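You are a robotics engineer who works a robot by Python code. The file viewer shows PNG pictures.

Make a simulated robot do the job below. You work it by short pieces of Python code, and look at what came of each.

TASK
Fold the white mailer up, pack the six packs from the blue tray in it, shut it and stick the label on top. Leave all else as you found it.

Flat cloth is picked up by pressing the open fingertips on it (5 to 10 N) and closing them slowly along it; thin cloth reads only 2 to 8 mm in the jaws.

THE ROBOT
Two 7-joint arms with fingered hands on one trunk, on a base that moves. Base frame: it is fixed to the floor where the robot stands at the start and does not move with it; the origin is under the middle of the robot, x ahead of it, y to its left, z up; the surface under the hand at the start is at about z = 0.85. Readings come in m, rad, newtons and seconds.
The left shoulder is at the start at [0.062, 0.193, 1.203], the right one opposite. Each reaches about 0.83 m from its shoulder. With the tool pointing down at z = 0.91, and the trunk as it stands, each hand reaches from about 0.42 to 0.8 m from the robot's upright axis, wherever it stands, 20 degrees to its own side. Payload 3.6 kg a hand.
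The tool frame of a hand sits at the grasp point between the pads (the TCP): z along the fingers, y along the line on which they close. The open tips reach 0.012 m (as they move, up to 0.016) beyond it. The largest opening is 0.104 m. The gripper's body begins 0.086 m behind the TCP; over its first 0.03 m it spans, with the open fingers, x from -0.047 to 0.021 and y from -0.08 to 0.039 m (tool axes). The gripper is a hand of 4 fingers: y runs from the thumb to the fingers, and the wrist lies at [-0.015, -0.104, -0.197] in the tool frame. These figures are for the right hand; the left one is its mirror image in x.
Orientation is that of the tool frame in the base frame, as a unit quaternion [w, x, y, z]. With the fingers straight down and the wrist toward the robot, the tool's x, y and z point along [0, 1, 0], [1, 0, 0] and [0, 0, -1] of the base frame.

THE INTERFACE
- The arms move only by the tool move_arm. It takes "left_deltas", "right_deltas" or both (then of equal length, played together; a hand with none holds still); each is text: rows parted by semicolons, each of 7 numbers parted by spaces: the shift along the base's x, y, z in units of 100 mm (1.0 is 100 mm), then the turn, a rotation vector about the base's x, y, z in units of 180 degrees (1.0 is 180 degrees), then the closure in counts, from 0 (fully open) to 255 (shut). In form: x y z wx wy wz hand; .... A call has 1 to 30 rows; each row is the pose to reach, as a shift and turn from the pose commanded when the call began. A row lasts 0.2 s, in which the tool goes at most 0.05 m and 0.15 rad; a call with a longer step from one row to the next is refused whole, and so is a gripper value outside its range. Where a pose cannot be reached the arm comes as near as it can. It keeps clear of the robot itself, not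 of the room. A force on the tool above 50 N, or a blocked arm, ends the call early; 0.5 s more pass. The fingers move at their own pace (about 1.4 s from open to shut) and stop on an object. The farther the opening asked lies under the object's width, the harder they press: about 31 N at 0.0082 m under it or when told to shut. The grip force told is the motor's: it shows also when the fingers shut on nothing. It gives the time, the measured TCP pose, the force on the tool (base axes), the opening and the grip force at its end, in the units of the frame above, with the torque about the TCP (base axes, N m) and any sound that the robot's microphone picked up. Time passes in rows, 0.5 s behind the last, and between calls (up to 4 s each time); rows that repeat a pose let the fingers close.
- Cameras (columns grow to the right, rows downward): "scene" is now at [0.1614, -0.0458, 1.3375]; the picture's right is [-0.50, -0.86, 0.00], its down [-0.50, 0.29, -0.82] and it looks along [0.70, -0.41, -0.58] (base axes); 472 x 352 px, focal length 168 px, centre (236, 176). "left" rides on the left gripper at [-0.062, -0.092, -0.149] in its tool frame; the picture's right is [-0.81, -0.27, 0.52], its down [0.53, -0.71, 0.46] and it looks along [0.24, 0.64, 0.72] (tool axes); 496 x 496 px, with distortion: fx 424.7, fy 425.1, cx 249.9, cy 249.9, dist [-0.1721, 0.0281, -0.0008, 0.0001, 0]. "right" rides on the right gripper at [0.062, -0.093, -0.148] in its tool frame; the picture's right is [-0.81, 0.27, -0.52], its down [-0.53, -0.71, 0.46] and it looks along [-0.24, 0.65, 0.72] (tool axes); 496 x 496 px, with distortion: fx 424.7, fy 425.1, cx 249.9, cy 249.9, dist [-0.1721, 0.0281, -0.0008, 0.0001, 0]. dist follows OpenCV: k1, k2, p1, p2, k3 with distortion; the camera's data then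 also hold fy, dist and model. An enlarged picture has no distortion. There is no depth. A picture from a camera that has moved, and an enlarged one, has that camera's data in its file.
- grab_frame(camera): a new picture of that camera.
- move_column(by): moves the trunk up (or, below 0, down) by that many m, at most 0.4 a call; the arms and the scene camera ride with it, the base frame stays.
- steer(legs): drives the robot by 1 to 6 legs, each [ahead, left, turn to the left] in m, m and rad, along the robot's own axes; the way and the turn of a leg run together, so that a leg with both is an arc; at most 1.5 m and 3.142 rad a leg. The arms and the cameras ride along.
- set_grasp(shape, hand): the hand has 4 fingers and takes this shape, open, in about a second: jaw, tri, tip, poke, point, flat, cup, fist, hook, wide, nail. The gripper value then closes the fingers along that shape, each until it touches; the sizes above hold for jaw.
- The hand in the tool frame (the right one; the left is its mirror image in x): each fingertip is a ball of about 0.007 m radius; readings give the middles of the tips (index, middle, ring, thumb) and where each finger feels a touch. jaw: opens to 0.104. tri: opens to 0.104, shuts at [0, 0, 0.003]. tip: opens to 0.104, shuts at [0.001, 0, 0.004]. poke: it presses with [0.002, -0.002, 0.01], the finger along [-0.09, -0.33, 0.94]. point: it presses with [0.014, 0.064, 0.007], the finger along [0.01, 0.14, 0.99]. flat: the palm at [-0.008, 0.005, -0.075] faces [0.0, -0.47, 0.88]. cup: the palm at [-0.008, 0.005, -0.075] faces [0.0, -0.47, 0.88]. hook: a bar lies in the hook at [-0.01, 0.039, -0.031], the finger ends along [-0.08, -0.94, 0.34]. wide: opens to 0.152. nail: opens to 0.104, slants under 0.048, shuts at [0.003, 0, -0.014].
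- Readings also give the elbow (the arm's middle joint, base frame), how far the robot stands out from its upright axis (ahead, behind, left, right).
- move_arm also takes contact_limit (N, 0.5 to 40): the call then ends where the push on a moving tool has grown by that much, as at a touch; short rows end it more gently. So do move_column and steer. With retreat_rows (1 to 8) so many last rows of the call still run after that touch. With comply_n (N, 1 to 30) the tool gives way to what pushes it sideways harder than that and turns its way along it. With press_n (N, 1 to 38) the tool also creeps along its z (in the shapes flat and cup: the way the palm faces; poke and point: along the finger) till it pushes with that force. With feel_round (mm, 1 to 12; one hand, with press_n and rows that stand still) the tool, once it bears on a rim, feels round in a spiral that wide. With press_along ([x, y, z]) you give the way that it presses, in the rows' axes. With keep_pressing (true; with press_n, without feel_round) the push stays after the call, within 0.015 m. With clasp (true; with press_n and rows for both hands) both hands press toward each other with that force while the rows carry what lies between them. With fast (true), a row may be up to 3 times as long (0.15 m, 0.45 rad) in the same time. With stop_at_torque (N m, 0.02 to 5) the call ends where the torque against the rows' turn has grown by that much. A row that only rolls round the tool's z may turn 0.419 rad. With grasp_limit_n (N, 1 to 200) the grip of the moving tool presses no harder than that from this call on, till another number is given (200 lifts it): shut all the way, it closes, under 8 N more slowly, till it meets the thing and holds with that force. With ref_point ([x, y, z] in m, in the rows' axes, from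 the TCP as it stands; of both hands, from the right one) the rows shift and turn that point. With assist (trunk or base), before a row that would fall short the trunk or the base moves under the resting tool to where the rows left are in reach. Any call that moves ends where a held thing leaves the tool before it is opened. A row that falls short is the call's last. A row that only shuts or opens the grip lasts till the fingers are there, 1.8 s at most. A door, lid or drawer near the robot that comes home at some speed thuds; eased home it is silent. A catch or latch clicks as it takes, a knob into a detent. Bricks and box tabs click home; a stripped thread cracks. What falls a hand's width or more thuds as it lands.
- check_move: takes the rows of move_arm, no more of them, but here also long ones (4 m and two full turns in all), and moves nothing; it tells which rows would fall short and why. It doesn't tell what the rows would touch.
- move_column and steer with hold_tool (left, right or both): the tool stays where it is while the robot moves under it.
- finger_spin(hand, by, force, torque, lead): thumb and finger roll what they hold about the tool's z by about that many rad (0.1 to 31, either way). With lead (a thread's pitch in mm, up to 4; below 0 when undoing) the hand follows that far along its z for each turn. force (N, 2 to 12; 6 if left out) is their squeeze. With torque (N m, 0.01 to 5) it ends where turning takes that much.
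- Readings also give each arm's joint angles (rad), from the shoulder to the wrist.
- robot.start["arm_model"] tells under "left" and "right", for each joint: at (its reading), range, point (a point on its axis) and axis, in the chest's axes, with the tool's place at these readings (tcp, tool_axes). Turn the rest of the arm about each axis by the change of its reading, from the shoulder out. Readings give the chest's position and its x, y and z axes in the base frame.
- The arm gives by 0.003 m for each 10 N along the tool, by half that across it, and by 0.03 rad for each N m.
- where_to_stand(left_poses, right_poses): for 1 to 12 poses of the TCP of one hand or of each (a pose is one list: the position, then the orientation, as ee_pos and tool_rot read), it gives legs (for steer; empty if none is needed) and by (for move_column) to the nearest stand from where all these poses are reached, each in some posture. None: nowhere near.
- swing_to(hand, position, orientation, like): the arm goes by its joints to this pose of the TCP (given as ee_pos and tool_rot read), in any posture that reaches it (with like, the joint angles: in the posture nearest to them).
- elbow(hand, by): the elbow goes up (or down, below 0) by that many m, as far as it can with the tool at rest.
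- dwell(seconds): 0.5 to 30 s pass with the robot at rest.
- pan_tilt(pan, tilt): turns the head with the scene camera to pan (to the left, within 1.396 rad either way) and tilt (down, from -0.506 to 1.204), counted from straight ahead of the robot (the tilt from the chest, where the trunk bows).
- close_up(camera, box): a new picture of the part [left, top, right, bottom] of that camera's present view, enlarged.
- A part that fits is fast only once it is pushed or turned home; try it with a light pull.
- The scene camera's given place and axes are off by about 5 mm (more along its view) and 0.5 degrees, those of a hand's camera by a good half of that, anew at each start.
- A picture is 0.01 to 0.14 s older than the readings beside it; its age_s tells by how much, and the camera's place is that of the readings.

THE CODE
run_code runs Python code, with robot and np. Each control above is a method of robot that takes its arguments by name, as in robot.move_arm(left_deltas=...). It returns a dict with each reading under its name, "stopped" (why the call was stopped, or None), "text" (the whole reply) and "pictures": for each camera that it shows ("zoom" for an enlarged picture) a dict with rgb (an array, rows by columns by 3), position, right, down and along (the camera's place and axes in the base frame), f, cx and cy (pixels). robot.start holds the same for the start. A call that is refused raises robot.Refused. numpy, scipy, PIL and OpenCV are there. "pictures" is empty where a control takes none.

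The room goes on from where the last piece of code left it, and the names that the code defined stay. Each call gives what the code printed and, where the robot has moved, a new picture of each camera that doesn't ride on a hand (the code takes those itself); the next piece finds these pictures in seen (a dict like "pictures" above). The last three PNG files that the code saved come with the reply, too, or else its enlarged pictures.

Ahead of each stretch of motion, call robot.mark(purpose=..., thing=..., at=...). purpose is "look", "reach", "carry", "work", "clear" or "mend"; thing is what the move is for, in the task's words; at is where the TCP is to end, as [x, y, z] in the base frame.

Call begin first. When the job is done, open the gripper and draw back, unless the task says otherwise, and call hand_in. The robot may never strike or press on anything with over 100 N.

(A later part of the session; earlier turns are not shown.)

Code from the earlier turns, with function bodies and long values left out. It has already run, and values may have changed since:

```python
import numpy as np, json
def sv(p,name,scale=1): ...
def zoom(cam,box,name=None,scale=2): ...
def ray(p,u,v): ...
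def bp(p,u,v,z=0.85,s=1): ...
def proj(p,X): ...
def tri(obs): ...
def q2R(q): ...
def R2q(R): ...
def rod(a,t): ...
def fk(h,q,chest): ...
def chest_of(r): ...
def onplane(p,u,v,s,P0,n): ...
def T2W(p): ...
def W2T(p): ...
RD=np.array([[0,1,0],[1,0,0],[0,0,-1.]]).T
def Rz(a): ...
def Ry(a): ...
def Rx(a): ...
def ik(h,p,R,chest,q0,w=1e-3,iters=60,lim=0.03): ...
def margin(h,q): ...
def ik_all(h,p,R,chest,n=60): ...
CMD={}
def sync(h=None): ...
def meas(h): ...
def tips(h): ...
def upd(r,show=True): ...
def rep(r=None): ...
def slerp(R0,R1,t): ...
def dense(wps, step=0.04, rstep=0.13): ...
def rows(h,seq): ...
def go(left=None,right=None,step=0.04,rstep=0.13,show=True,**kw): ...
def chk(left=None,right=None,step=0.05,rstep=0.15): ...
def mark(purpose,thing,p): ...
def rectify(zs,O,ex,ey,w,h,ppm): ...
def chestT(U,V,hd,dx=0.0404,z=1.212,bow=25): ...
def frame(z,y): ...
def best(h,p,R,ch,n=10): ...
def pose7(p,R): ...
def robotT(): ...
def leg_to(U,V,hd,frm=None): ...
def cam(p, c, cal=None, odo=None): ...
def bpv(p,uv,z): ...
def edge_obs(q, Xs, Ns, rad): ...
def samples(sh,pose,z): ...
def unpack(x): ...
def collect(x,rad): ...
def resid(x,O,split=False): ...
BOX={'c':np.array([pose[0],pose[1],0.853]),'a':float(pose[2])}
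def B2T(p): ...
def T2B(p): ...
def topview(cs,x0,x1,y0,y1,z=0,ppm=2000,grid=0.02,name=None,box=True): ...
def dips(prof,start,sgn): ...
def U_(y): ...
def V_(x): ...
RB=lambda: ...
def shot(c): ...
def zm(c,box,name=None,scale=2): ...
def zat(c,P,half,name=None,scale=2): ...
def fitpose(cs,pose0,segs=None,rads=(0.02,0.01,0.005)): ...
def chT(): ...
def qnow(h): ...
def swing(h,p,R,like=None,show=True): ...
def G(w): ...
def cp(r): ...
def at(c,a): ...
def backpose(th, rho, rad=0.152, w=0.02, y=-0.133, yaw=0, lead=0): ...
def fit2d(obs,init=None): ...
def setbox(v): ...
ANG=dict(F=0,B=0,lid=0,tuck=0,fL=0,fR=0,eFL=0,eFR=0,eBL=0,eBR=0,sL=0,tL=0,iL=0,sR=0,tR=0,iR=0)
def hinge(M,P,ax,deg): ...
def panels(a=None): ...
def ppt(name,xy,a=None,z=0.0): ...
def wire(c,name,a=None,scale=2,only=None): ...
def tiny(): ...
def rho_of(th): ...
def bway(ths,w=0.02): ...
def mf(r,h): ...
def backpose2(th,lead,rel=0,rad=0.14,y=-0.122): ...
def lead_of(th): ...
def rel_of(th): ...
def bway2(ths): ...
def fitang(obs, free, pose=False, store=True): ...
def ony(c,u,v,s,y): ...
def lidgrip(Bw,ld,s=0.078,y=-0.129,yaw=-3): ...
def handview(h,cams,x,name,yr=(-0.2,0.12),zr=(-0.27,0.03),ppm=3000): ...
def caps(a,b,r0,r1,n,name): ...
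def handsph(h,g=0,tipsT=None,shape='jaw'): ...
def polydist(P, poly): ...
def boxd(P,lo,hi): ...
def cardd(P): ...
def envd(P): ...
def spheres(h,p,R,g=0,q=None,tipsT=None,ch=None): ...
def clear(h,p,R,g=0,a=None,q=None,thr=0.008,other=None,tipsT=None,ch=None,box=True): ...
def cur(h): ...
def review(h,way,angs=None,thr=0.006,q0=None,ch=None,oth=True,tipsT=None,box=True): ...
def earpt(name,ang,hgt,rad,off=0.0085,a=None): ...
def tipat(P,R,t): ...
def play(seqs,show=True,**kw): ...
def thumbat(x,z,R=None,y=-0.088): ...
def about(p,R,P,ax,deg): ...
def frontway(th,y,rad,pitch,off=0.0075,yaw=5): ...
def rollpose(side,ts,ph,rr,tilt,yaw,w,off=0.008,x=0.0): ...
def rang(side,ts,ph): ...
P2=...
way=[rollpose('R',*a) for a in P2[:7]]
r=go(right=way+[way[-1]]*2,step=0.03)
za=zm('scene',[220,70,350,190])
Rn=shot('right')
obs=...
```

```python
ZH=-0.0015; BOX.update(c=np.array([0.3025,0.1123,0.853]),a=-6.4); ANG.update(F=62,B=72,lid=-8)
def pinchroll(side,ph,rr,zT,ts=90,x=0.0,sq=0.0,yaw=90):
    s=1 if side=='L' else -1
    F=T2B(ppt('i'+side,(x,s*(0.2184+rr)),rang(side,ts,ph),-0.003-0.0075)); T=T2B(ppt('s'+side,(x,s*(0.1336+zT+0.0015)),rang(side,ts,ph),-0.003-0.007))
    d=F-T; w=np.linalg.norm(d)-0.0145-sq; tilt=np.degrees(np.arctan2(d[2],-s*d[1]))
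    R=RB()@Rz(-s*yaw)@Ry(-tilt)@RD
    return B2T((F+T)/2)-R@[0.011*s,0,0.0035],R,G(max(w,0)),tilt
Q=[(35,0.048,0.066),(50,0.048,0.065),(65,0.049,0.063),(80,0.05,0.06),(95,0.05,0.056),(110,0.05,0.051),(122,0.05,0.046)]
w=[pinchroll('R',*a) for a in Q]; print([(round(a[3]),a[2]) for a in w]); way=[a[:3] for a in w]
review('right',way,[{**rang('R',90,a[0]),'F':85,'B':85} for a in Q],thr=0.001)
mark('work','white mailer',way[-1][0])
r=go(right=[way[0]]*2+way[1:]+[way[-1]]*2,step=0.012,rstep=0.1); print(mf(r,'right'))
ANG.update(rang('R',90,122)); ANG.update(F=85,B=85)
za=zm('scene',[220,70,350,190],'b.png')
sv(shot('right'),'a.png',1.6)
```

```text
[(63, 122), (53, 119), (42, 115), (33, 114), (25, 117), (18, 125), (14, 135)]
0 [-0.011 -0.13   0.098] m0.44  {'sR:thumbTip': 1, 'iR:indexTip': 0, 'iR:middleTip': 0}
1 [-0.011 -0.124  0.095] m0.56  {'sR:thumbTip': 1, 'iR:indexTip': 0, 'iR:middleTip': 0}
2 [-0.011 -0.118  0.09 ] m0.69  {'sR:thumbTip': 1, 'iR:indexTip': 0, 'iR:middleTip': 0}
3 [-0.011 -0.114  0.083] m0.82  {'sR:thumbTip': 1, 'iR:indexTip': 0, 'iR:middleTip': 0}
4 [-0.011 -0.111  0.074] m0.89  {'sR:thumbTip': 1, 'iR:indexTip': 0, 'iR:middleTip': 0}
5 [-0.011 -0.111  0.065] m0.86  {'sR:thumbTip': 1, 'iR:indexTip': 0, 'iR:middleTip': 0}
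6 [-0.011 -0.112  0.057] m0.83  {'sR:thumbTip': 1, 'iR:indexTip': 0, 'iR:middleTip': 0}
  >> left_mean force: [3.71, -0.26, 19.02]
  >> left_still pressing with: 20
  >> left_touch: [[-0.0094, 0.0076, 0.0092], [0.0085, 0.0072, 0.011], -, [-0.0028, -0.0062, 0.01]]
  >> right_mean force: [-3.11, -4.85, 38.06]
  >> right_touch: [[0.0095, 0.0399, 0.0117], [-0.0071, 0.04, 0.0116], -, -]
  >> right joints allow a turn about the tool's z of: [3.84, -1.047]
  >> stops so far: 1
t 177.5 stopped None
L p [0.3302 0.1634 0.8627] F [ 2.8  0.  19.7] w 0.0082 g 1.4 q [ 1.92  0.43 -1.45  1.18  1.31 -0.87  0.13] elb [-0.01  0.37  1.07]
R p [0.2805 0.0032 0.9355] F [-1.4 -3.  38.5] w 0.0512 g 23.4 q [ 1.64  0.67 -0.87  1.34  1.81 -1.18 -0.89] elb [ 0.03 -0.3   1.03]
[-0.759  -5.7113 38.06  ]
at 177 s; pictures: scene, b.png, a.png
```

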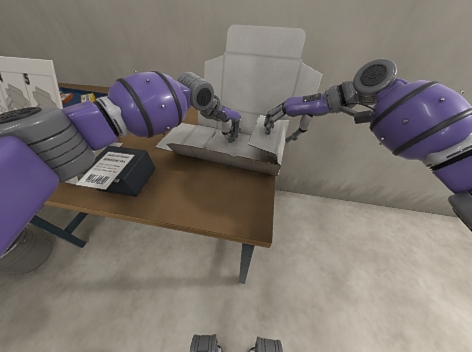

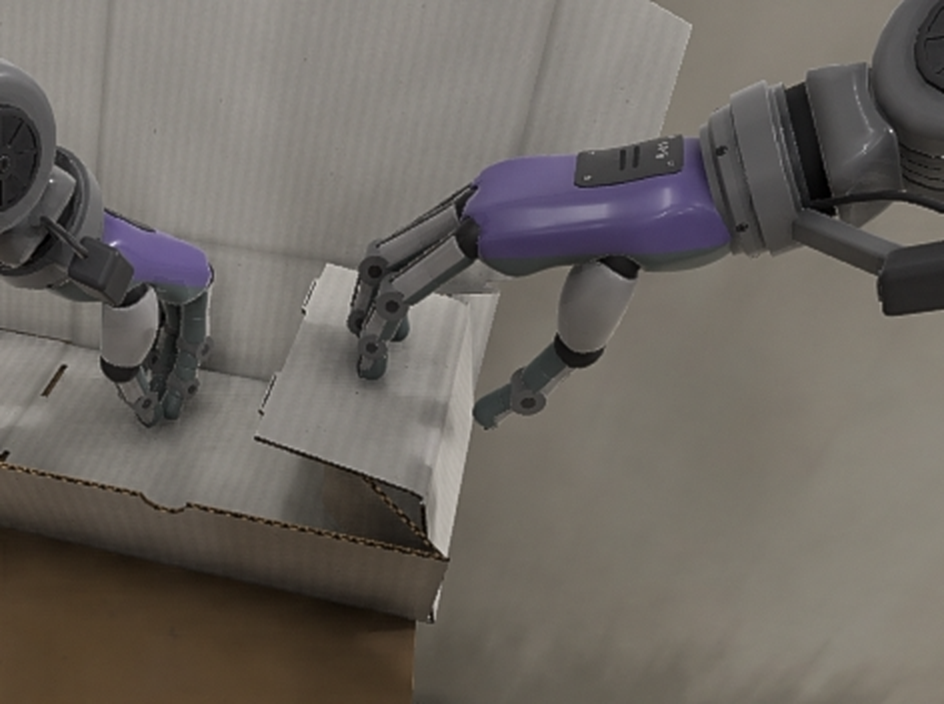

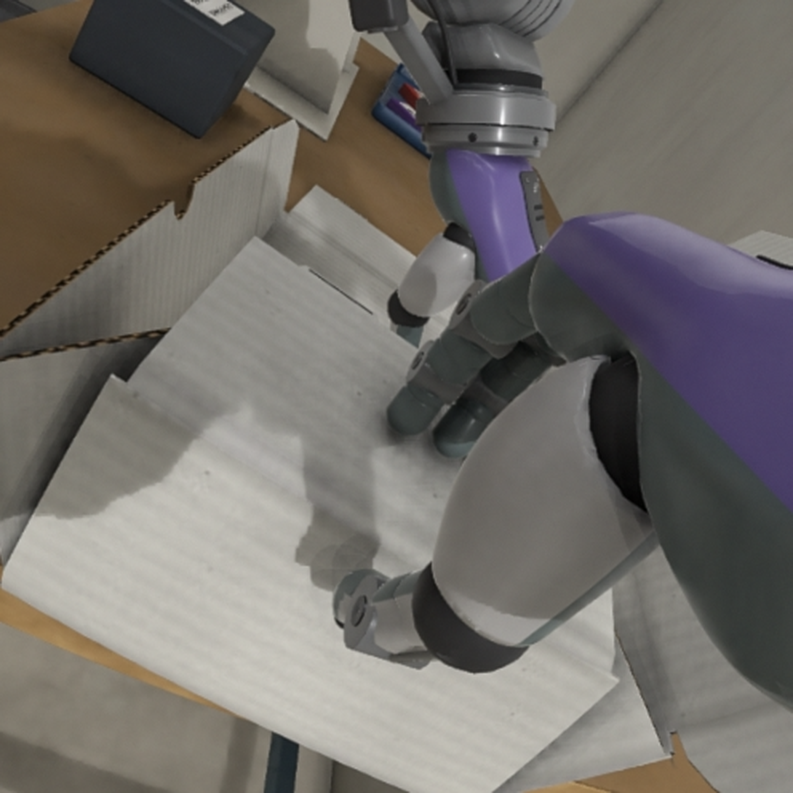

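```python
back=[way[i] for i in (5,4,3,2,1,0)]
mark('mend','white mailer',back[-1][0])
r=go(right=back,step=0.02,rstep=0.14); print(mf(r,'right'))
za=zm('scene',[220,70,350,190],'b.png')
Rn=shot('right'); sv(Rn,'a.png',1.6)
```

```text
>> left_still pressing with: 20
  >> left_touch: [[-0.0085, 0.0063, 0.0098], [0.0086, 0.0057, 0.01], -, [-0.0034, -0.0074, 0.009]]
  >> right_touch: [-, [-0.0078, 0.0329, 0.012], -, [0.0001, -0.0319, 0.0091]]
  >> right joints allow a turn about the tool's z of: [1.047, -1.571]
  >> stops so far: 1
t 180.1 stopped None
L p [0.33   0.1617 0.8634] F [-0.3  1.7 21.1] w 0.0082 g 0.9 q [ 1.92  0.43 -1.45  1.18  1.32 -0.88  0.13] elb [-0.01  0.37  1.07]
R p [ 0.2774 -0.0139  0.952 ] F [-0.2 -0.8  0.7] w 0.055 g 0.1 q [ 1.22  0.56 -0.4   1.17  2.4  -1.21 -1.51] elb [-0.01 -0.29  0.93]
[-0.1558 -0.846   0.7   ]
at 180 s; pictures: scene, b.png, a.png
```

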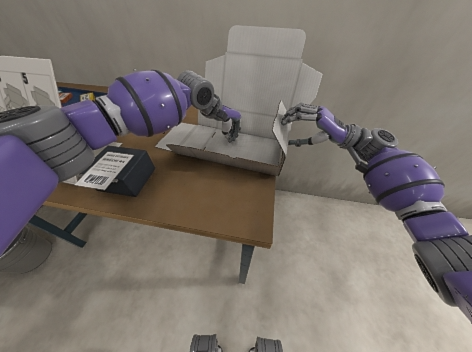

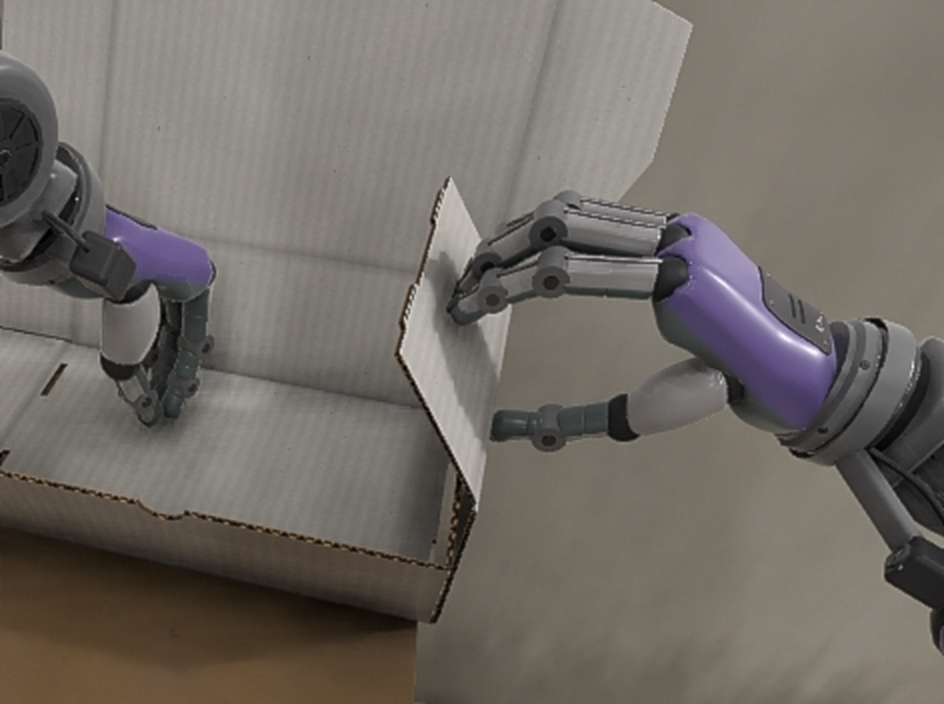

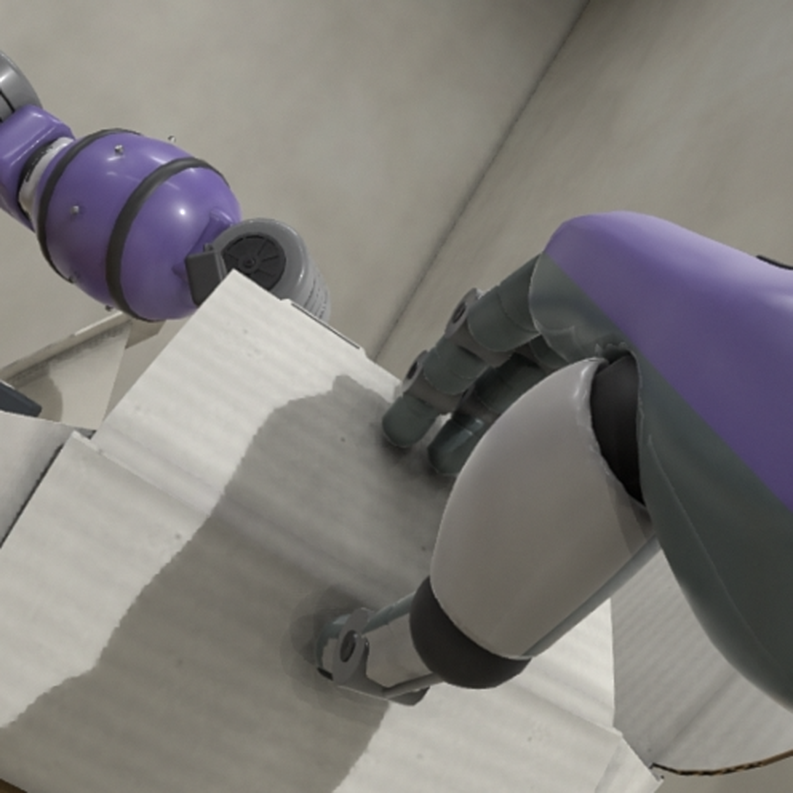

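```python
ANG.update(rang('R',80,35)); ANG.update(F=62,B=70,eFR=80,eBR=80)
def fwgrip(F,y=0.042,rad=0.047,yaw=0): return ppt('F',(-.0867-rad,y),{'F':F},-0.0015),RB()@Ry(F-90)@Rz(yaw)@RD
l0,lR=CMD['left']; p0,R0=CMD['right']; fy=RB()@np.array([0,1.,0])
pg,Rg=fwgrip(64)
lw=[(l0+[0,0,0.02],lR,235),(l0+[-0.04,0,0.085],slerp(lR,Rg,0.25),190),(pg-Rg[:,2]*0.062+[0.015,0,0.005],slerp(lR,Rg,0.8),160),(pg-Rg[:,2]*0.045,Rg,160)]
review('left',lw+[(pg,Rg,160),(*fwgrip(92),255)],[{}]*5+[{'F':92}])
mark('mend','white mailer',pg)
pr=(p0-fy*0.016,R0,None)
r=go(right=[pr],show=False)
r=go(left=lw,step=0.03)
za=zm('scene',[150,70,350,220]); wire(za,'b.png',only=['F','eFR','base','eFL','B','eBL','sR','iR','iL'])
```

```text
0 [0.02  0.054 0.032] m0.84  {}
1 [-0.02   0.05   0.097] m0.91  {}
2 [-0.12   0.044  0.101] m0.26  {}
3 [-0.127  0.042  0.081] m0.19  {}
4 [-0.107  0.042  0.041] m0.31  {}
5 [-0.085  0.042  0.045] m0.68  {'F:index': 2, 'F:indexTip': -1, 'F:middle': 4, 'F:middleTip': -1, 'F:ring': 4, 'F:ringTip': 0, 'F:thumb': 1, 'F:thumbTip': -1}
  >> right_touch: [-, [-0.007, 0.0331, 0.0122], -, -]
  >> left joints allow a turn about the tool's z of: [1.047, -0.873]
  >> stops so far: 1
t 183.4 stopped None
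L p [0.1811 0.1698 0.9178] F [-0.   0.4 -0.5] w 0.0387 g 0.1 q [ 1.74  0.87 -1.44  2.32  0.23 -1.23  1.34] elb [-0.11  0.47  1.05]
R p [ 0.2794 -0.0312  0.9498] F [ 0.7 -0.6  0.4] w 0.0549 g 0.0 q [ 1.22  0.6  -0.4   1.15  2.44 -1.23 -1.52] elb [-0.02 -0.3   0.94]
at 183 s; pictures: scene, b.png
```

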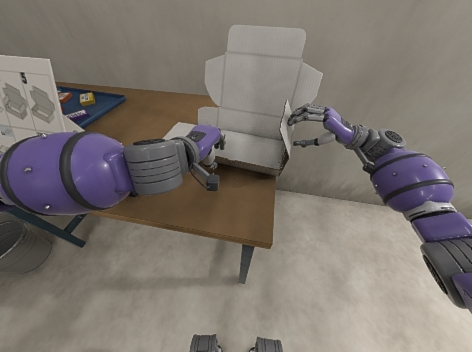

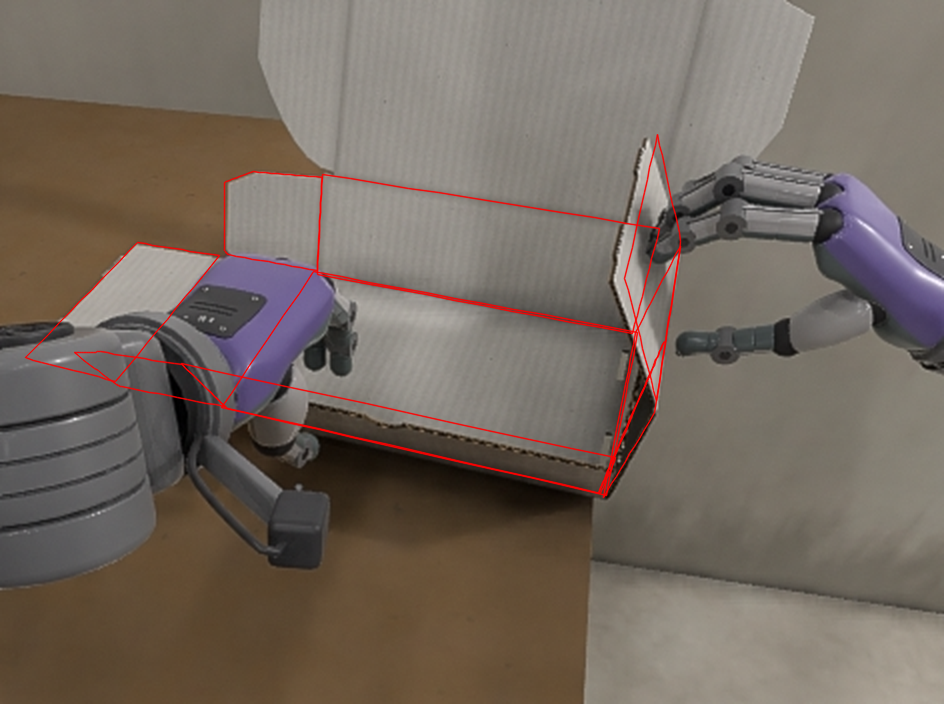

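```python
pg,Rg=fwgrip(60)
mark('reach','white mailer',pg)
r=go(left=[(pg,Rg,175),(pg,Rg,255)],step=0.016,grasp_limit_n=25,show=False); print(r.get('left_touch'),r['left_width'])
lw=[(*fwgrip(F,rad=rd),255) for F,rd in ((62,0.0455),(70,0.045),(78,0.045),(85,0.045),(91,0.045))]
mark('work','white mailer',lw[-1][0])
r=go(left=lw,rstep=0.145,show=False)
r=go(left=[lw[-1]]*4,press_n=12,keep_pressing=True); sync('left')
ANG.update(F=91,eFR=90)
za=zm('scene',[200,70,350,200]); wire(za,'b.png',only=['F','eFR','base','eFL','B','eBL','sR','iR','iL'])
sv(shot('left'),'a.png',1.6)
```

```text
[[-0.0081, 0.003, 0.0044], [0.0111, 0.0032, 0.0028], [0.0278, 0.0034, -0.0006], [-0.0011, -0.0001, 0.0013]] 0.0016
  >> left_mean force: [-0.97, 0.94, 8.43]
  >> left_still pressing with: 12
  >> left_touch: [[-0.005, 0.0028, 0.0036], [0.0099, 0.0022, 0.0026], [0.0269, 0.0023, -0.0007], [0.0005, 0.0002, 0.0027]]
  >> right_mean force: [-0.29, -0.55, 0.02]
  >> left joints allow a turn about the tool's z of: [2.269, -2.618]
  >> stops so far: 1
t 188.6 stopped None
L p [0.2217 0.1628 0.88  ] F [-1.1  1.4 10.4] w 0.0012 g 25.3 q [ 1.9   0.65 -1.44  1.85  0.88 -1.24  1.  ] elb [-0.05  0.43  1.07]
R p [ 0.2782 -0.0307  0.9512] F [ 0.  -1.3  0.4] w 0.055 g 0.1 q [ 1.22  0.6  -0.4   1.15  2.44 -1.23 -1.52] elb [-0.02 -0.29  0.94]
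at 189 s; pictures: scene, b.png, a.png
```

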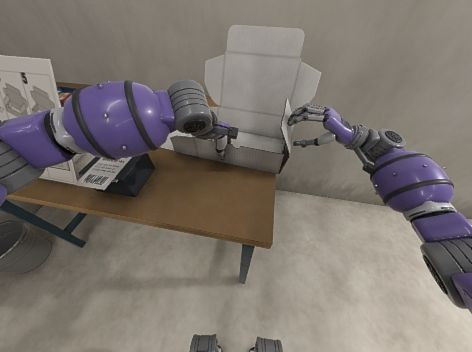

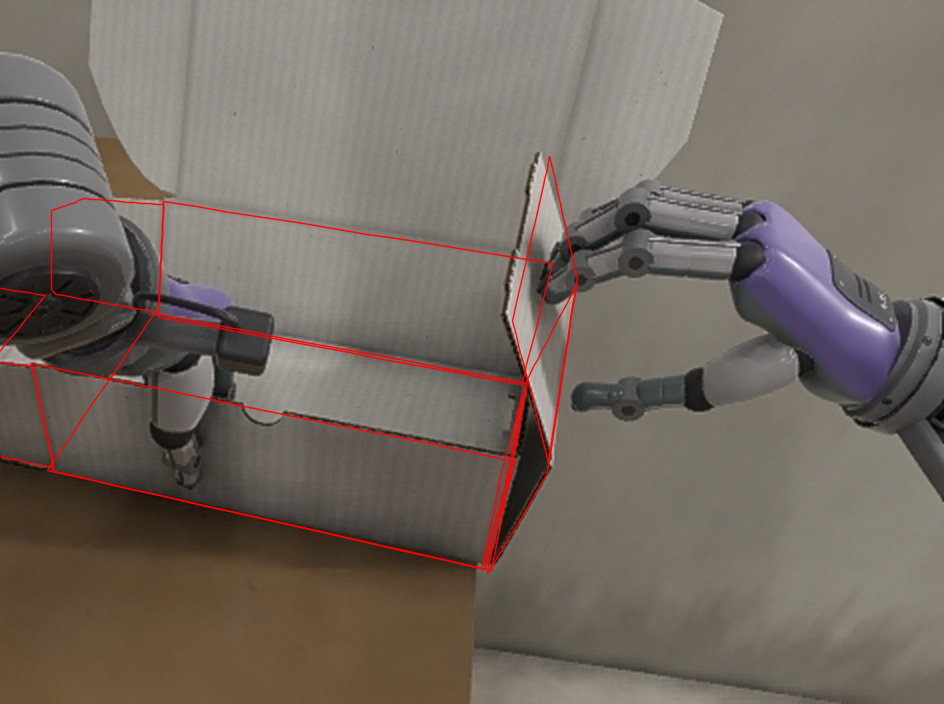

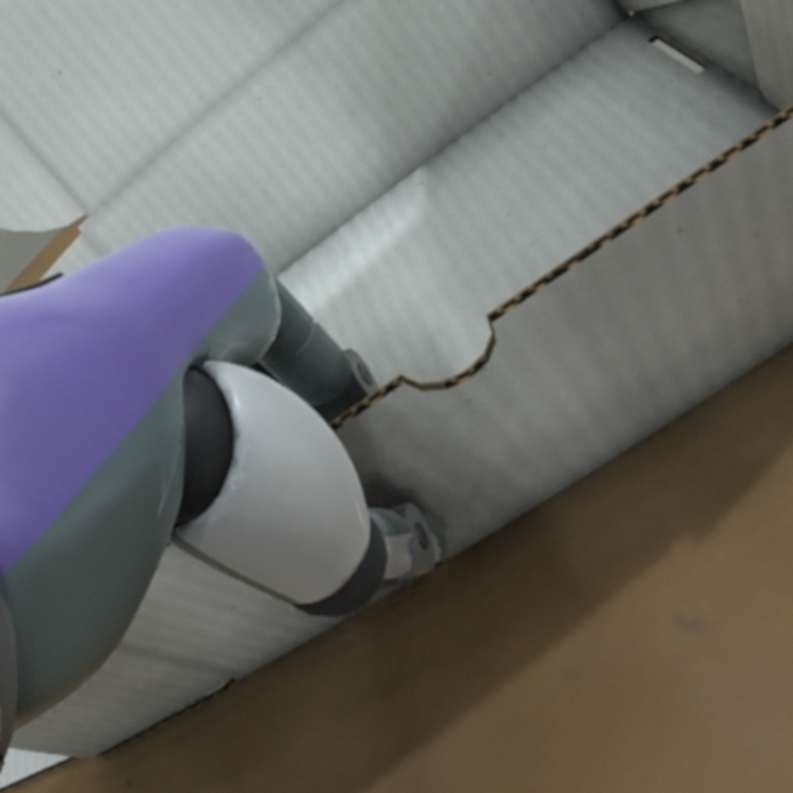

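```python
Q=[(35,0.048,0.066),(50,0.048,0.065),(65,0.049,0.063),(80,0.05,0.06),(92,0.05,0.056)]
way=[pinchroll('R',*a)[:3] for a in Q]
mark('work','white mailer',way[-1][0])
r=go(right=way,step=0.008,rstep=0.1,contact_limit=5); print(mf(r,'right'))
ANG.update(rang('R',90,80))
za=zm('scene',[240,100,320,185],'b.png')
sv(shot('right'),'a.png',1.5); zm('left',[370,0,496,126],'c.png',1.2)
```

```text
>> left_still pressing with: 12
  >> left_touch: [[-0.0075, 0.0026, 0.0048], [0.0115, 0.0011, 0.0033], [0.027, 0.002, -0.0009], [-0.0002, -0.0011, 0.0015]]
  >> right_touch: [-, [-0.0066, 0.0354, 0.0126], -, -]
  >> right joints allow a turn about the tool's z of: [0.698, -1.92]
  >> stops so far: 1
  >> stopped in row 10 (right hand): the force on the tool changed by as much as was asked; the commanded pose now lies on the row's line, as far along as the tool got
t 191.3 stopped stopped in row 10 (right hand): the force on the tool changed by as much as was asked; the commanded pose now lies on the row's line, as far along as the tool got
L p [0.222  0.1635 0.8801] F [-1.1  2.1 11.7] w 0.0007 g 24.8 q [ 1.89  0.65 -1.44  1.84  0.88 -1.24  1.  ] elb [-0.05  0.42  1.07]
R p [ 0.2823 -0.0009  0.938 ] F [-0.1 -1.9  2.8] w 0.0567 g 0.1 q [ 1.47  0.7  -0.73  1.33  2.04 -1.09 -1.11] elb [ 0.01 -0.31  1.  ]
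[ 0.1297 -1.927   2.8   ]
at 191 s; pictures: scene, b.png, a.png, c.png
```

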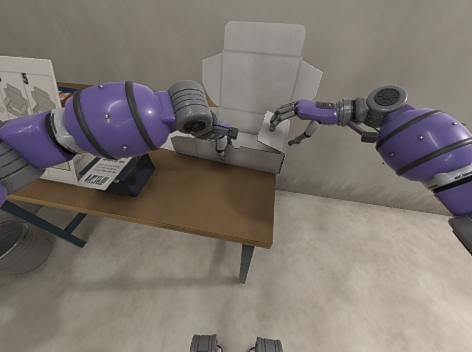

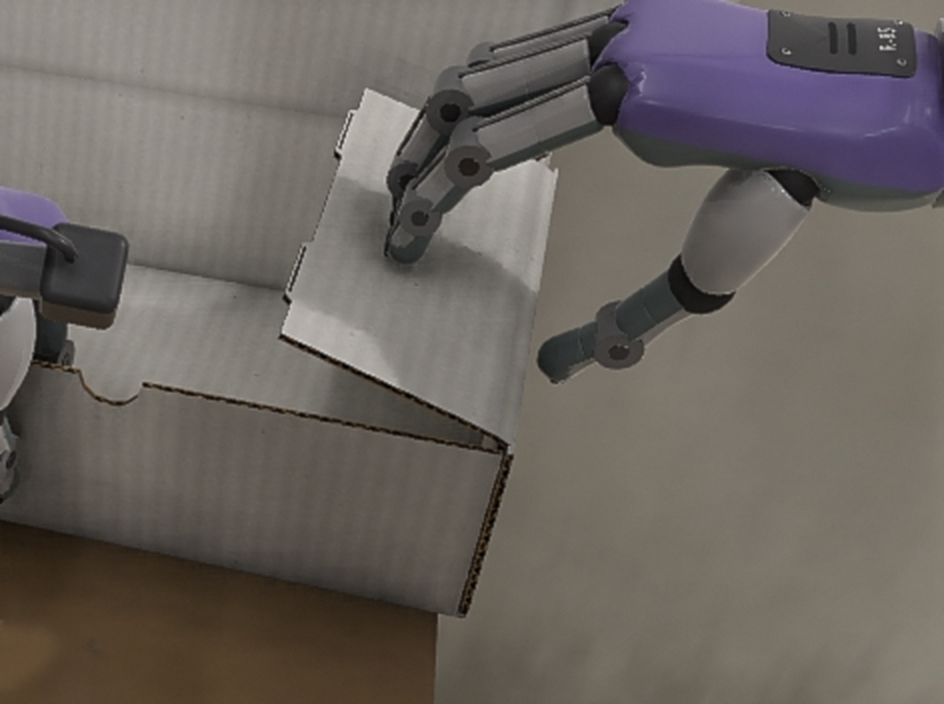

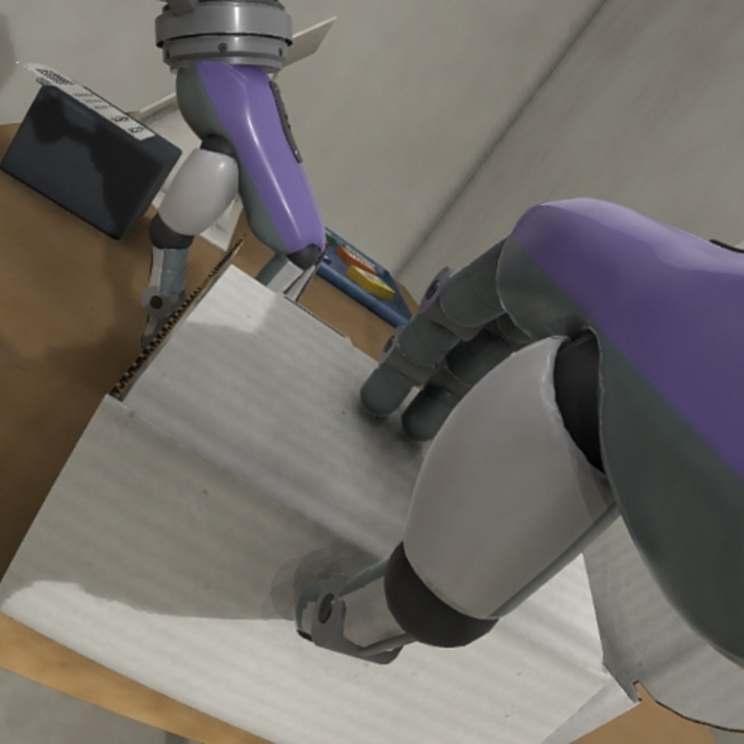

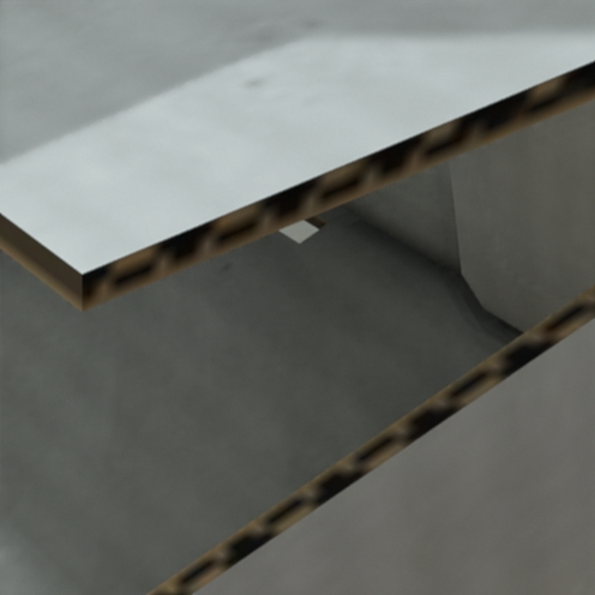

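```python
Q=[(86,0.05,0.058),(95,0.05,0.056),(104,0.05,0.053),(113,0.05,0.05)]
way=[pinchroll('R',*a)[:3] for a in Q]
mark('work','white mailer',way[-1][0])
r=go(right=way,step=0.005,rstep=0.08,contact_limit=8); print(mf(r,'right'))
za=zm('scene',[240,100,320,185],'b.png')
zm('left',[370,0,496,126],'c.png',1.2)
```

```text
>> left_still pressing with: 12
  >> left_touch: [[-0.006, 0.0016, 0.0041], [0.0114, 0.0027, 0.0035], [0.0271, 0.0018, -0.0011], [-0.0004, -0.0012, 0.0018]]
  >> right_touch: [[0.0108, 0.0342, 0.012], [-0.0096, 0.0336, 0.0118], -, [0.0012, -0.025, 0.0061]]
  >> right joints allow a turn about the tool's z of: [3.84, -1.396]
  >> stops so far: 1
  >> stopped in row 5 (right hand): the force on the tool changed by as much as was asked; the commanded pose now lies on the row's line, as far along as the tool got
t 192.9 stopped stopped in row 5 (right hand): the force on the tool changed by as much as was asked; the commanded pose now lies on the row's line, as far along as the tool got
L p [0.222  0.1632 0.88  ] F [-1.3  2.7 11.6] w 0.0009 g 24.4 q [ 1.89  0.65 -1.44  1.84  0.88 -1.24  1.  ] elb [-0.05  0.42  1.07]
R p [0.279  0.0025 0.9346] F [ 0.5 -2.2  3.6] w 0.0501 g 5.2 q [ 1.52  0.7  -0.78  1.35  1.96 -1.12 -1.02] elb [ 0.02 -0.31  1.  ]
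[ 0.7945 -2.1676  3.6   ]
at 193 s; pictures: scene, b.png, c.png
```

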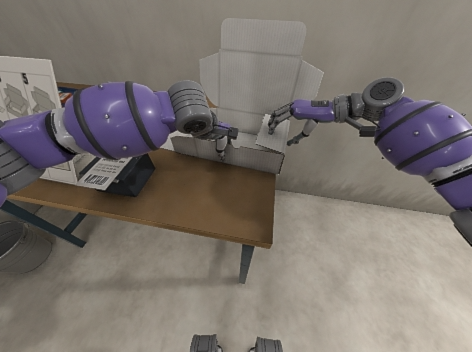

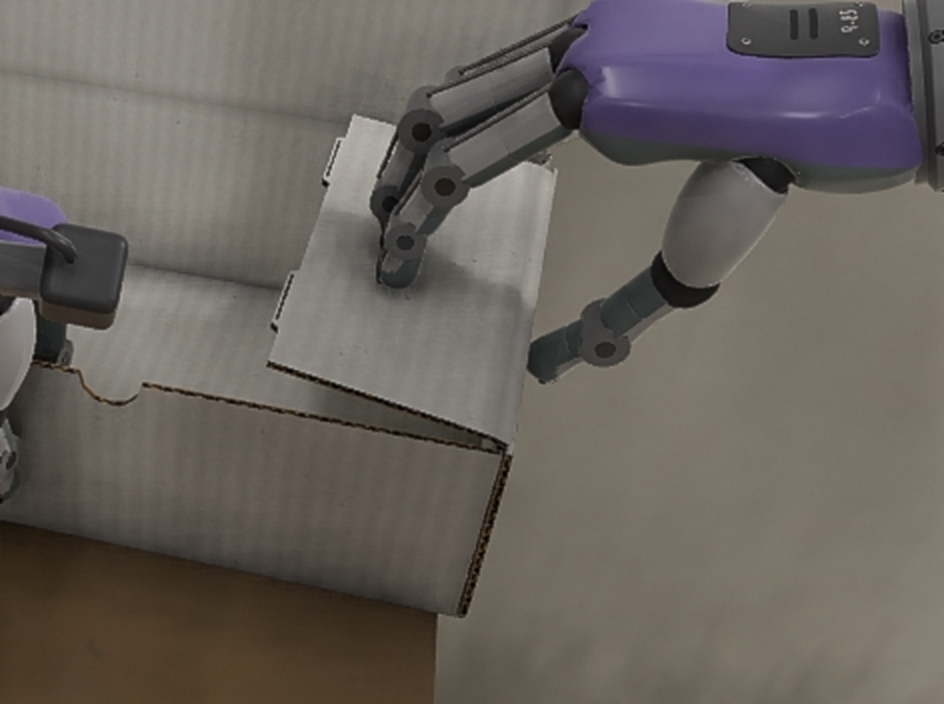

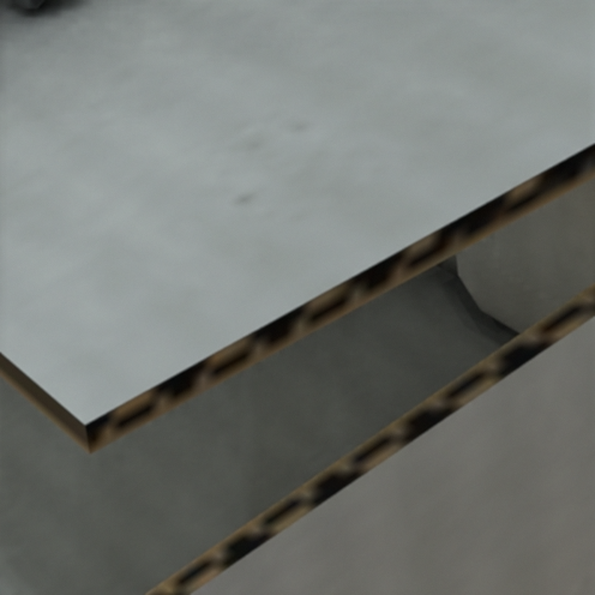

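```python
for u,v in ((5,74),(180,97),(330,118)):
    o,d=ray(za,u/2,v/2); o=T2B(o); d=d@RB()
    # intersect with the cylinder of radius 0.0785 about the back crease
    a=d[0]**2+d[2]**2; b=2*((o[0]-.0867)*d[0]+(o[2]+.0015)*d[2]); c=(o[0]-.0867)**2+(o[2]+.0015)**2-.0785**2; t=(-b-np.sqrt(b*b-4*a*c))/(2*a); t2=(-b+np.sqrt(b*b-4*a*c))/(2*a)
    print([round(float(np.degrees(np.arctan2((o+tt*d)[2]+.0015,(o+tt*d)[0]-.0867))),1) for tt in (t,t2)])
Rn=shot('right'); sv(Rn,'a.png',1.5)
zat('right',ppt('B',(.1652,-.13),{'B':80}),60,'b.png',1.3)
print(T2B(tips('right')))
```

```text
[76.9, 44.7]
[69.7, 52.2]
code78:5: RuntimeWarning: invalid value encountered in sqrt
  a=d[0]**2+d[2]**2; b=2*((o[0]-.0867)*d[0]+(o[2]+.0015)*d[2]); c=(o[0]-.0867)**2+(o[2]+.0015)**2-.0785**2; t=(-b-np.sqrt(b*b-4*a*c))/(2*a); t2=(-b+np.sqrt(b*b-4*a*c))/(2*a)
[nan, nan]
[[-0.0171 -0.0809  0.0936]
 [ 0.0005 -0.0793  0.0948]
 [ 0.0167 -0.0842  0.097 ]
 [-0.0105 -0.1369  0.0636]]
at 193 s; pictures: a.png, b.png
```

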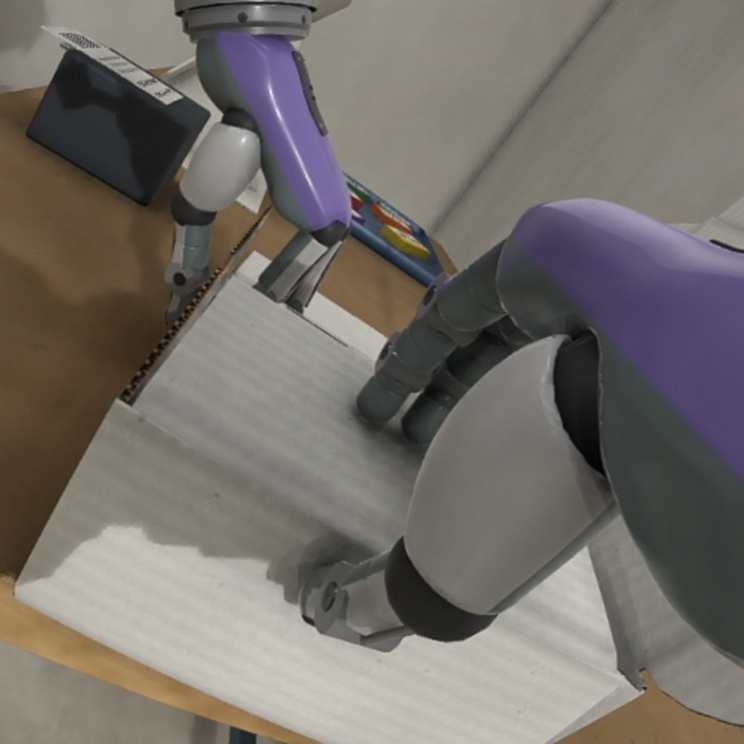

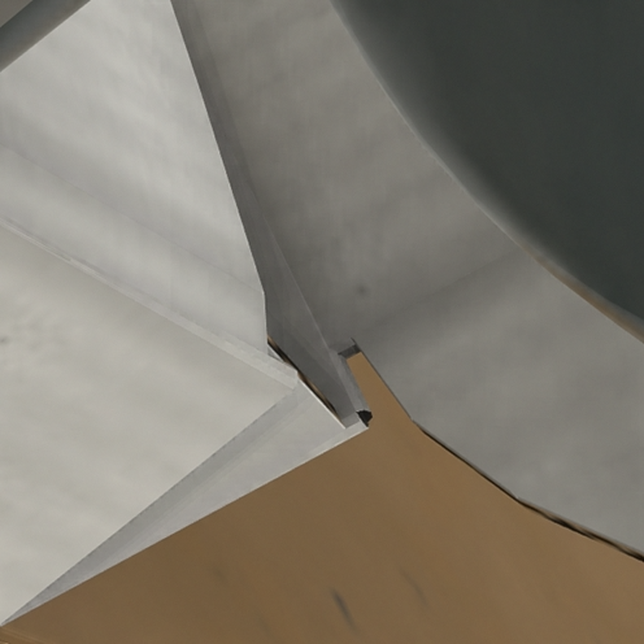

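```python
S=shot('scene'); zc=zm('scene',[185,5,335,117],'a.png',1.6)
ANG.update(B=79,F=88,eBR=128); ANG.update(rang('R',90,85))
print(proj(zc,ppt('fL',(.305,.1916)))*1.6,proj(zc,ppt('fR',(.305,-.1916)))*1.6)
```

```text
[[ 79.1615 276.2768]] [[702.3232 343.0946]]
at 193 s; pictures: a.png
```

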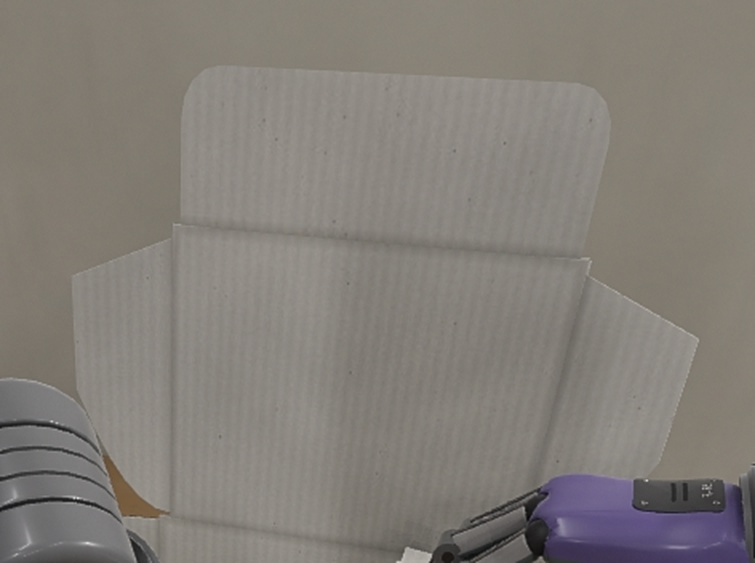

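```python
Rz1=zat('right',ppt('B',(.1652,-.13),{'B':80}),60)
obs=[(zc,72,275,1.6,'fL',(.305,.1916)),(zc,699,339,1.6,'fR',(.305,-.1916)),(zc,173,224,1.6,'lid',(.335,.1224)),(zc,591,259,1.6,'lid',(.335,-.1224)),(zc,171,515,1.6,'lid',(.1652,.1224)),(Rz1,368,427,1.3,'B',(.1652,-.13),-.003),(zc,222,66,1.6,'tuck',(.4074,.098))]
fitang(obs,['B','lid','fL','fR','tuck'])
print(T2B(ppt('tuck',(.4074,0.05))))
Rh=RB()@Rz(-5)@Ry(-38)@RD; W=0.06; tL=np.array([0.011,W/2+0.007,0.004])
def hookat(a,s=0.053,off=0.008,y=0.07): return tipat(ppt('tuck',(.335+s,y),a,-0.003-off),Rh,tL),Rh,G(W)
l0,lR=CMD['left']
h0=hookat({},0.053,0.016); hup=hookat({},0.092,0.012)
lw=[(l0,lR,190),(l0+[0,0,0.075],lR,150),(l0+[0.03,0.01,0.2],slerp(lR,Rh,0.6),G(W)),(hup[0]+[-0.08,0,0.0],Rh,G(W)),hup,h0]
pull=[hookat({'B':b,'lid':l}) for b,l in ((80,0),(84,4),(87,8))]
review('left',lw+pull,[{}]*6+[{'B':b,'lid':l} for b,l in ((80,0),(84,4),(87,8))])
s=dense({'left':lw+pull},0.1,0.4); print(robot.check_move(left_deltas=rows('left',s['left']))['text']); tiny()
```

```text
{'B': 77.0, 'lid': 1.0, 'fL': -0.4, 'fR': -16.3, 'tuck': -5.9}  res px [ 1.2  0.7  2.9  6.5  4.7 24.8  1. ]
[0.1605 0.05   0.3104]
0 [-0.086  0.041  0.027] m0.66  {}
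1 [-0.086  0.041  0.102] m0.65  {}
2 [-0.057  0.054  0.227] m0.54  {}
3 [0.069 0.053 0.305] m0.82  {}
4 [0.148 0.062 0.305] m0.69  {}
5 [0.14  0.062 0.267] m0.75  {'tuck:indexP': 0, 'tuck:index': -5, 'tuck:middle': -2, 'tuck:ringP': 5, 'tuck:ring': -3}
6 [0.121 0.062 0.272] m0.81  {'tuck:indexP': 4, 'tuck:index': -8, 'tuck:indexTip': 0, 'tuck:middle': -8, 'tuck:middleTip': 1, 'tuck:ring': -7, 'tuck:ringTip': 0}
7 [0.085 0.062 0.278] m0.86  {'tuck:indexP': 4, 'tuck:index': -8, 'tuck:indexTip': 0, 'tuck:middle': -6, 'tuck:middleTip': 1, 'tuck:ring': -5, 'tuck:ringTip': 0}
8 [0.054 0.062 0.279] m0.87  {'tuck:indexP': 5, 'tuck:index': -7, 'tuck:indexTip': 0, 'tuck:middle': -3, 'tuck:middleTip': 1, 'tuck:ring': -3, 'tuck:ringTip': 1}
every row is in reach
left fingertips at the last pose, as now bent (base frame): [[0.701, -0.52, 1.126], [0.709, -0.506, 1.128], [0.715, -0.491, 1.131], [0.695, -0.511, 1.121]]
at 193 s; pictures: scene, none.png
```

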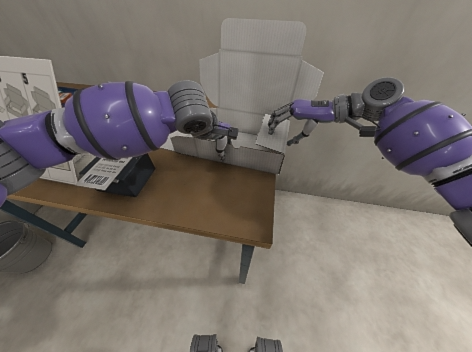

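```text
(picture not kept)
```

```python
h0=hookat({},0.055,0.03); hup=hookat({},0.095,0.026)
lw=[(l0+[0,0,0.002],lR,190),(l0+[0,0,0.075],lR,150),(l0+[0.03,0.01,0.2],slerp(lR,Rh,0.6),G(W)),(hup[0]+[-0.08,0,0.0],Rh,G(W)),hup,h0]
mark('reach','white mailer',h0[0])
r=go(left=[lw[0]]*2+lw[1:],step=0.045,rstep=0.14)
pull=[hookat({'B':b,'lid':l},0.055,0.02) for b,l in ((80,2),(84,5),(87,8))]
mark('mend','white mailer',pull[-1][0])
r=go(left=pull+[pull[-1]]*2,step=0.02); print(mf(r,'left'),mf(r,'right'))
za=zm('scene',[230,100,320,185],'b.png')
zat('right',ppt('B',(.1652,-.13),{'B':80}),60,'a.png',1.3)
```

```text
>> left_touch: [[-0.0091, 0.0378, -0.0343], -, -, -]
  >> right_touch: [-, [-0.0095, 0.0336, 0.0122], -, -]
  >> left joints allow a turn about the tool's z of: [0.175, -1.222]
  >> stops so far: 1
t 196.5 stopped None
L p [0.4629 0.1576 1.1115] F [0.1 0.1 1.2] w 0.0577 g 0.1 q [ 2.1   0.29 -1.24  1.01  0.79 -0.64  0.59] elb [0.01 0.33 1.13]
R p [0.2805 0.0033 0.934 ] F [0.3 1.2 2.3] w 0.056 g 0.2 q [ 1.52  0.7  -0.78  1.34  1.96 -1.12 -1.03] elb [ 0.02 -0.31  1.01]
  >> left_mean force: [0.16, -0.14, 0.24]
  >> right_mean force: [0.83, -0.33, 2.21]
  >> right_touch: [-, [-0.0104, 0.0329, 0.0119], -, -]
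  >> left joints allow a turn about the tool's z of: [1.571, -2.094]
  >> stops so far: 1
t 198.2 stopped None
L p [0.3751 0.1683 1.1297] F [0.4 0.  0.1] w 0.0582 g 0.1 q [ 2.09  0.56 -1.22  1.55  0.69 -0.88  0.83] elb [-0.03  0.4   1.13]
R p [0.2806 0.0029 0.9336] F [-0.5 -0.5  2.3] w 0.0559 g 0.0 q [ 1.53  0.7  -0.78  1.35  1.96 -1.12 -1.02] elb [ 0.02 -0.31  1.  ]
[ 0.2043 -0.0589  0.24  ] [0.8916 0.0532 2.21  ]
at 198 s; pictures: scene, b.png, a.png
```

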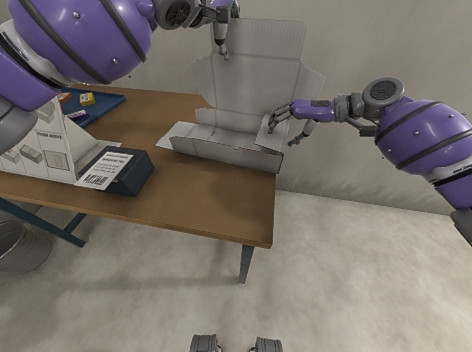

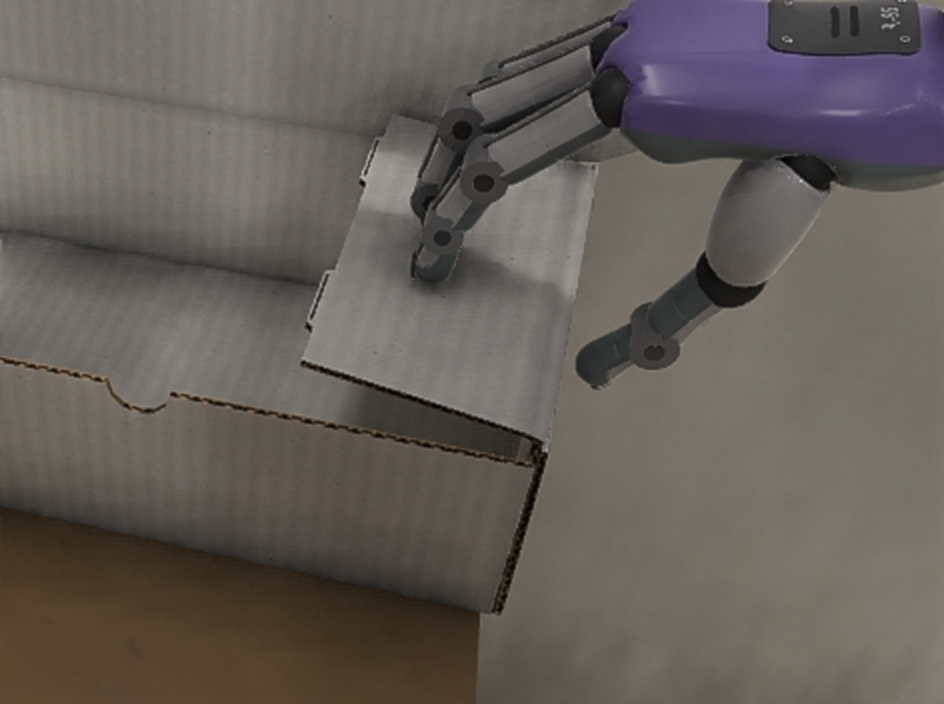

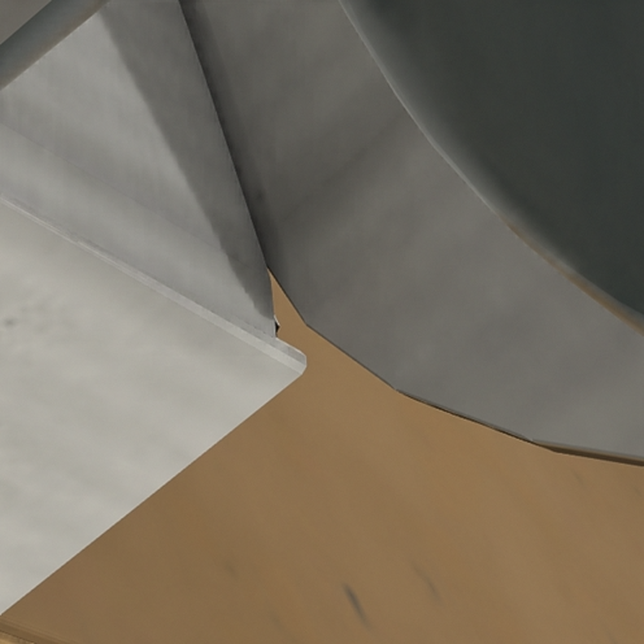

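```python
obs=[(za,497,613,2,'sR',(-.088,-.1336),-.003),(za,106,379,2,'F',(-.1652,.011),-.0015),(za,172,394,2,'F',(-.1652,-.011),-.0015),(za,535,465,2,'F',(-.1652,-.13),-.0015),(za,546,450,2,'sR',(-.088,-.2115),-.003),(za,600,165,2,'sR',(.088,-.2115),-.003),(za,301,362,2,'iR',(-.0815,-.2952),-.003),(za,393,115,2,'iR',(.0815,-.2952),-.003)]
ANG.update(F=85,B=88,lid=6,fR=0,fL=0,tuck=0,eBR=90)
fitang(obs,['F','sR','iR'],pose=True)
pull2=hookat({'B':85,'lid':7},0.055,0.02)
Q=[(95,0.05,0.056),(104,0.05,0.053),(113,0.05,0.05),(122,0.05,0.046)]
way=[pinchroll('R',*a)[:3] for a in Q]
mark('work','white mailer',way[-1][0])
r=go(left=[pull2],show=False)
r=go(right=way,step=0.006,rstep=0.08,contact_limit=8); print(mf(r,'right'))
za=zm('scene',[230,100,320,185],'b.png')
```

```text
{'F': 82.8, 'sR': 90.9, 'iR': 43.1} [311.3 113.8  -6.3] res px [5.3 1.9 1.6 4.2 0.5 2.  0.7 0.9]
  >> right_touch: [[0.0064, 0.0267, 0.009], [-0.0129, 0.0311, 0.0115], -, -]
  >> right joints allow a turn about the tool's z of: [3.665, -0.873]
  >> stops so far: 1
t 200.9 stopped None
L p [0.3927 0.1708 1.1306] F [-0.3 -1.  -0.7] w 0.0582 g 0.1 q [ 2.1   0.52 -1.22  1.45  0.72 -0.84  0.78] elb [-0.02  0.4   1.13]
R p [0.2893 0.0035 0.9101] F [-0.4  0.9  3.1] w 0.0489 g 0.1 q [ 1.66  0.63 -0.92  1.27  1.78 -1.21 -0.9 ] elb [ 0.04 -0.28  1.03]
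[-0.5129  0.8643  3.1   ]
at 201 s; pictures: scene, b.png
```

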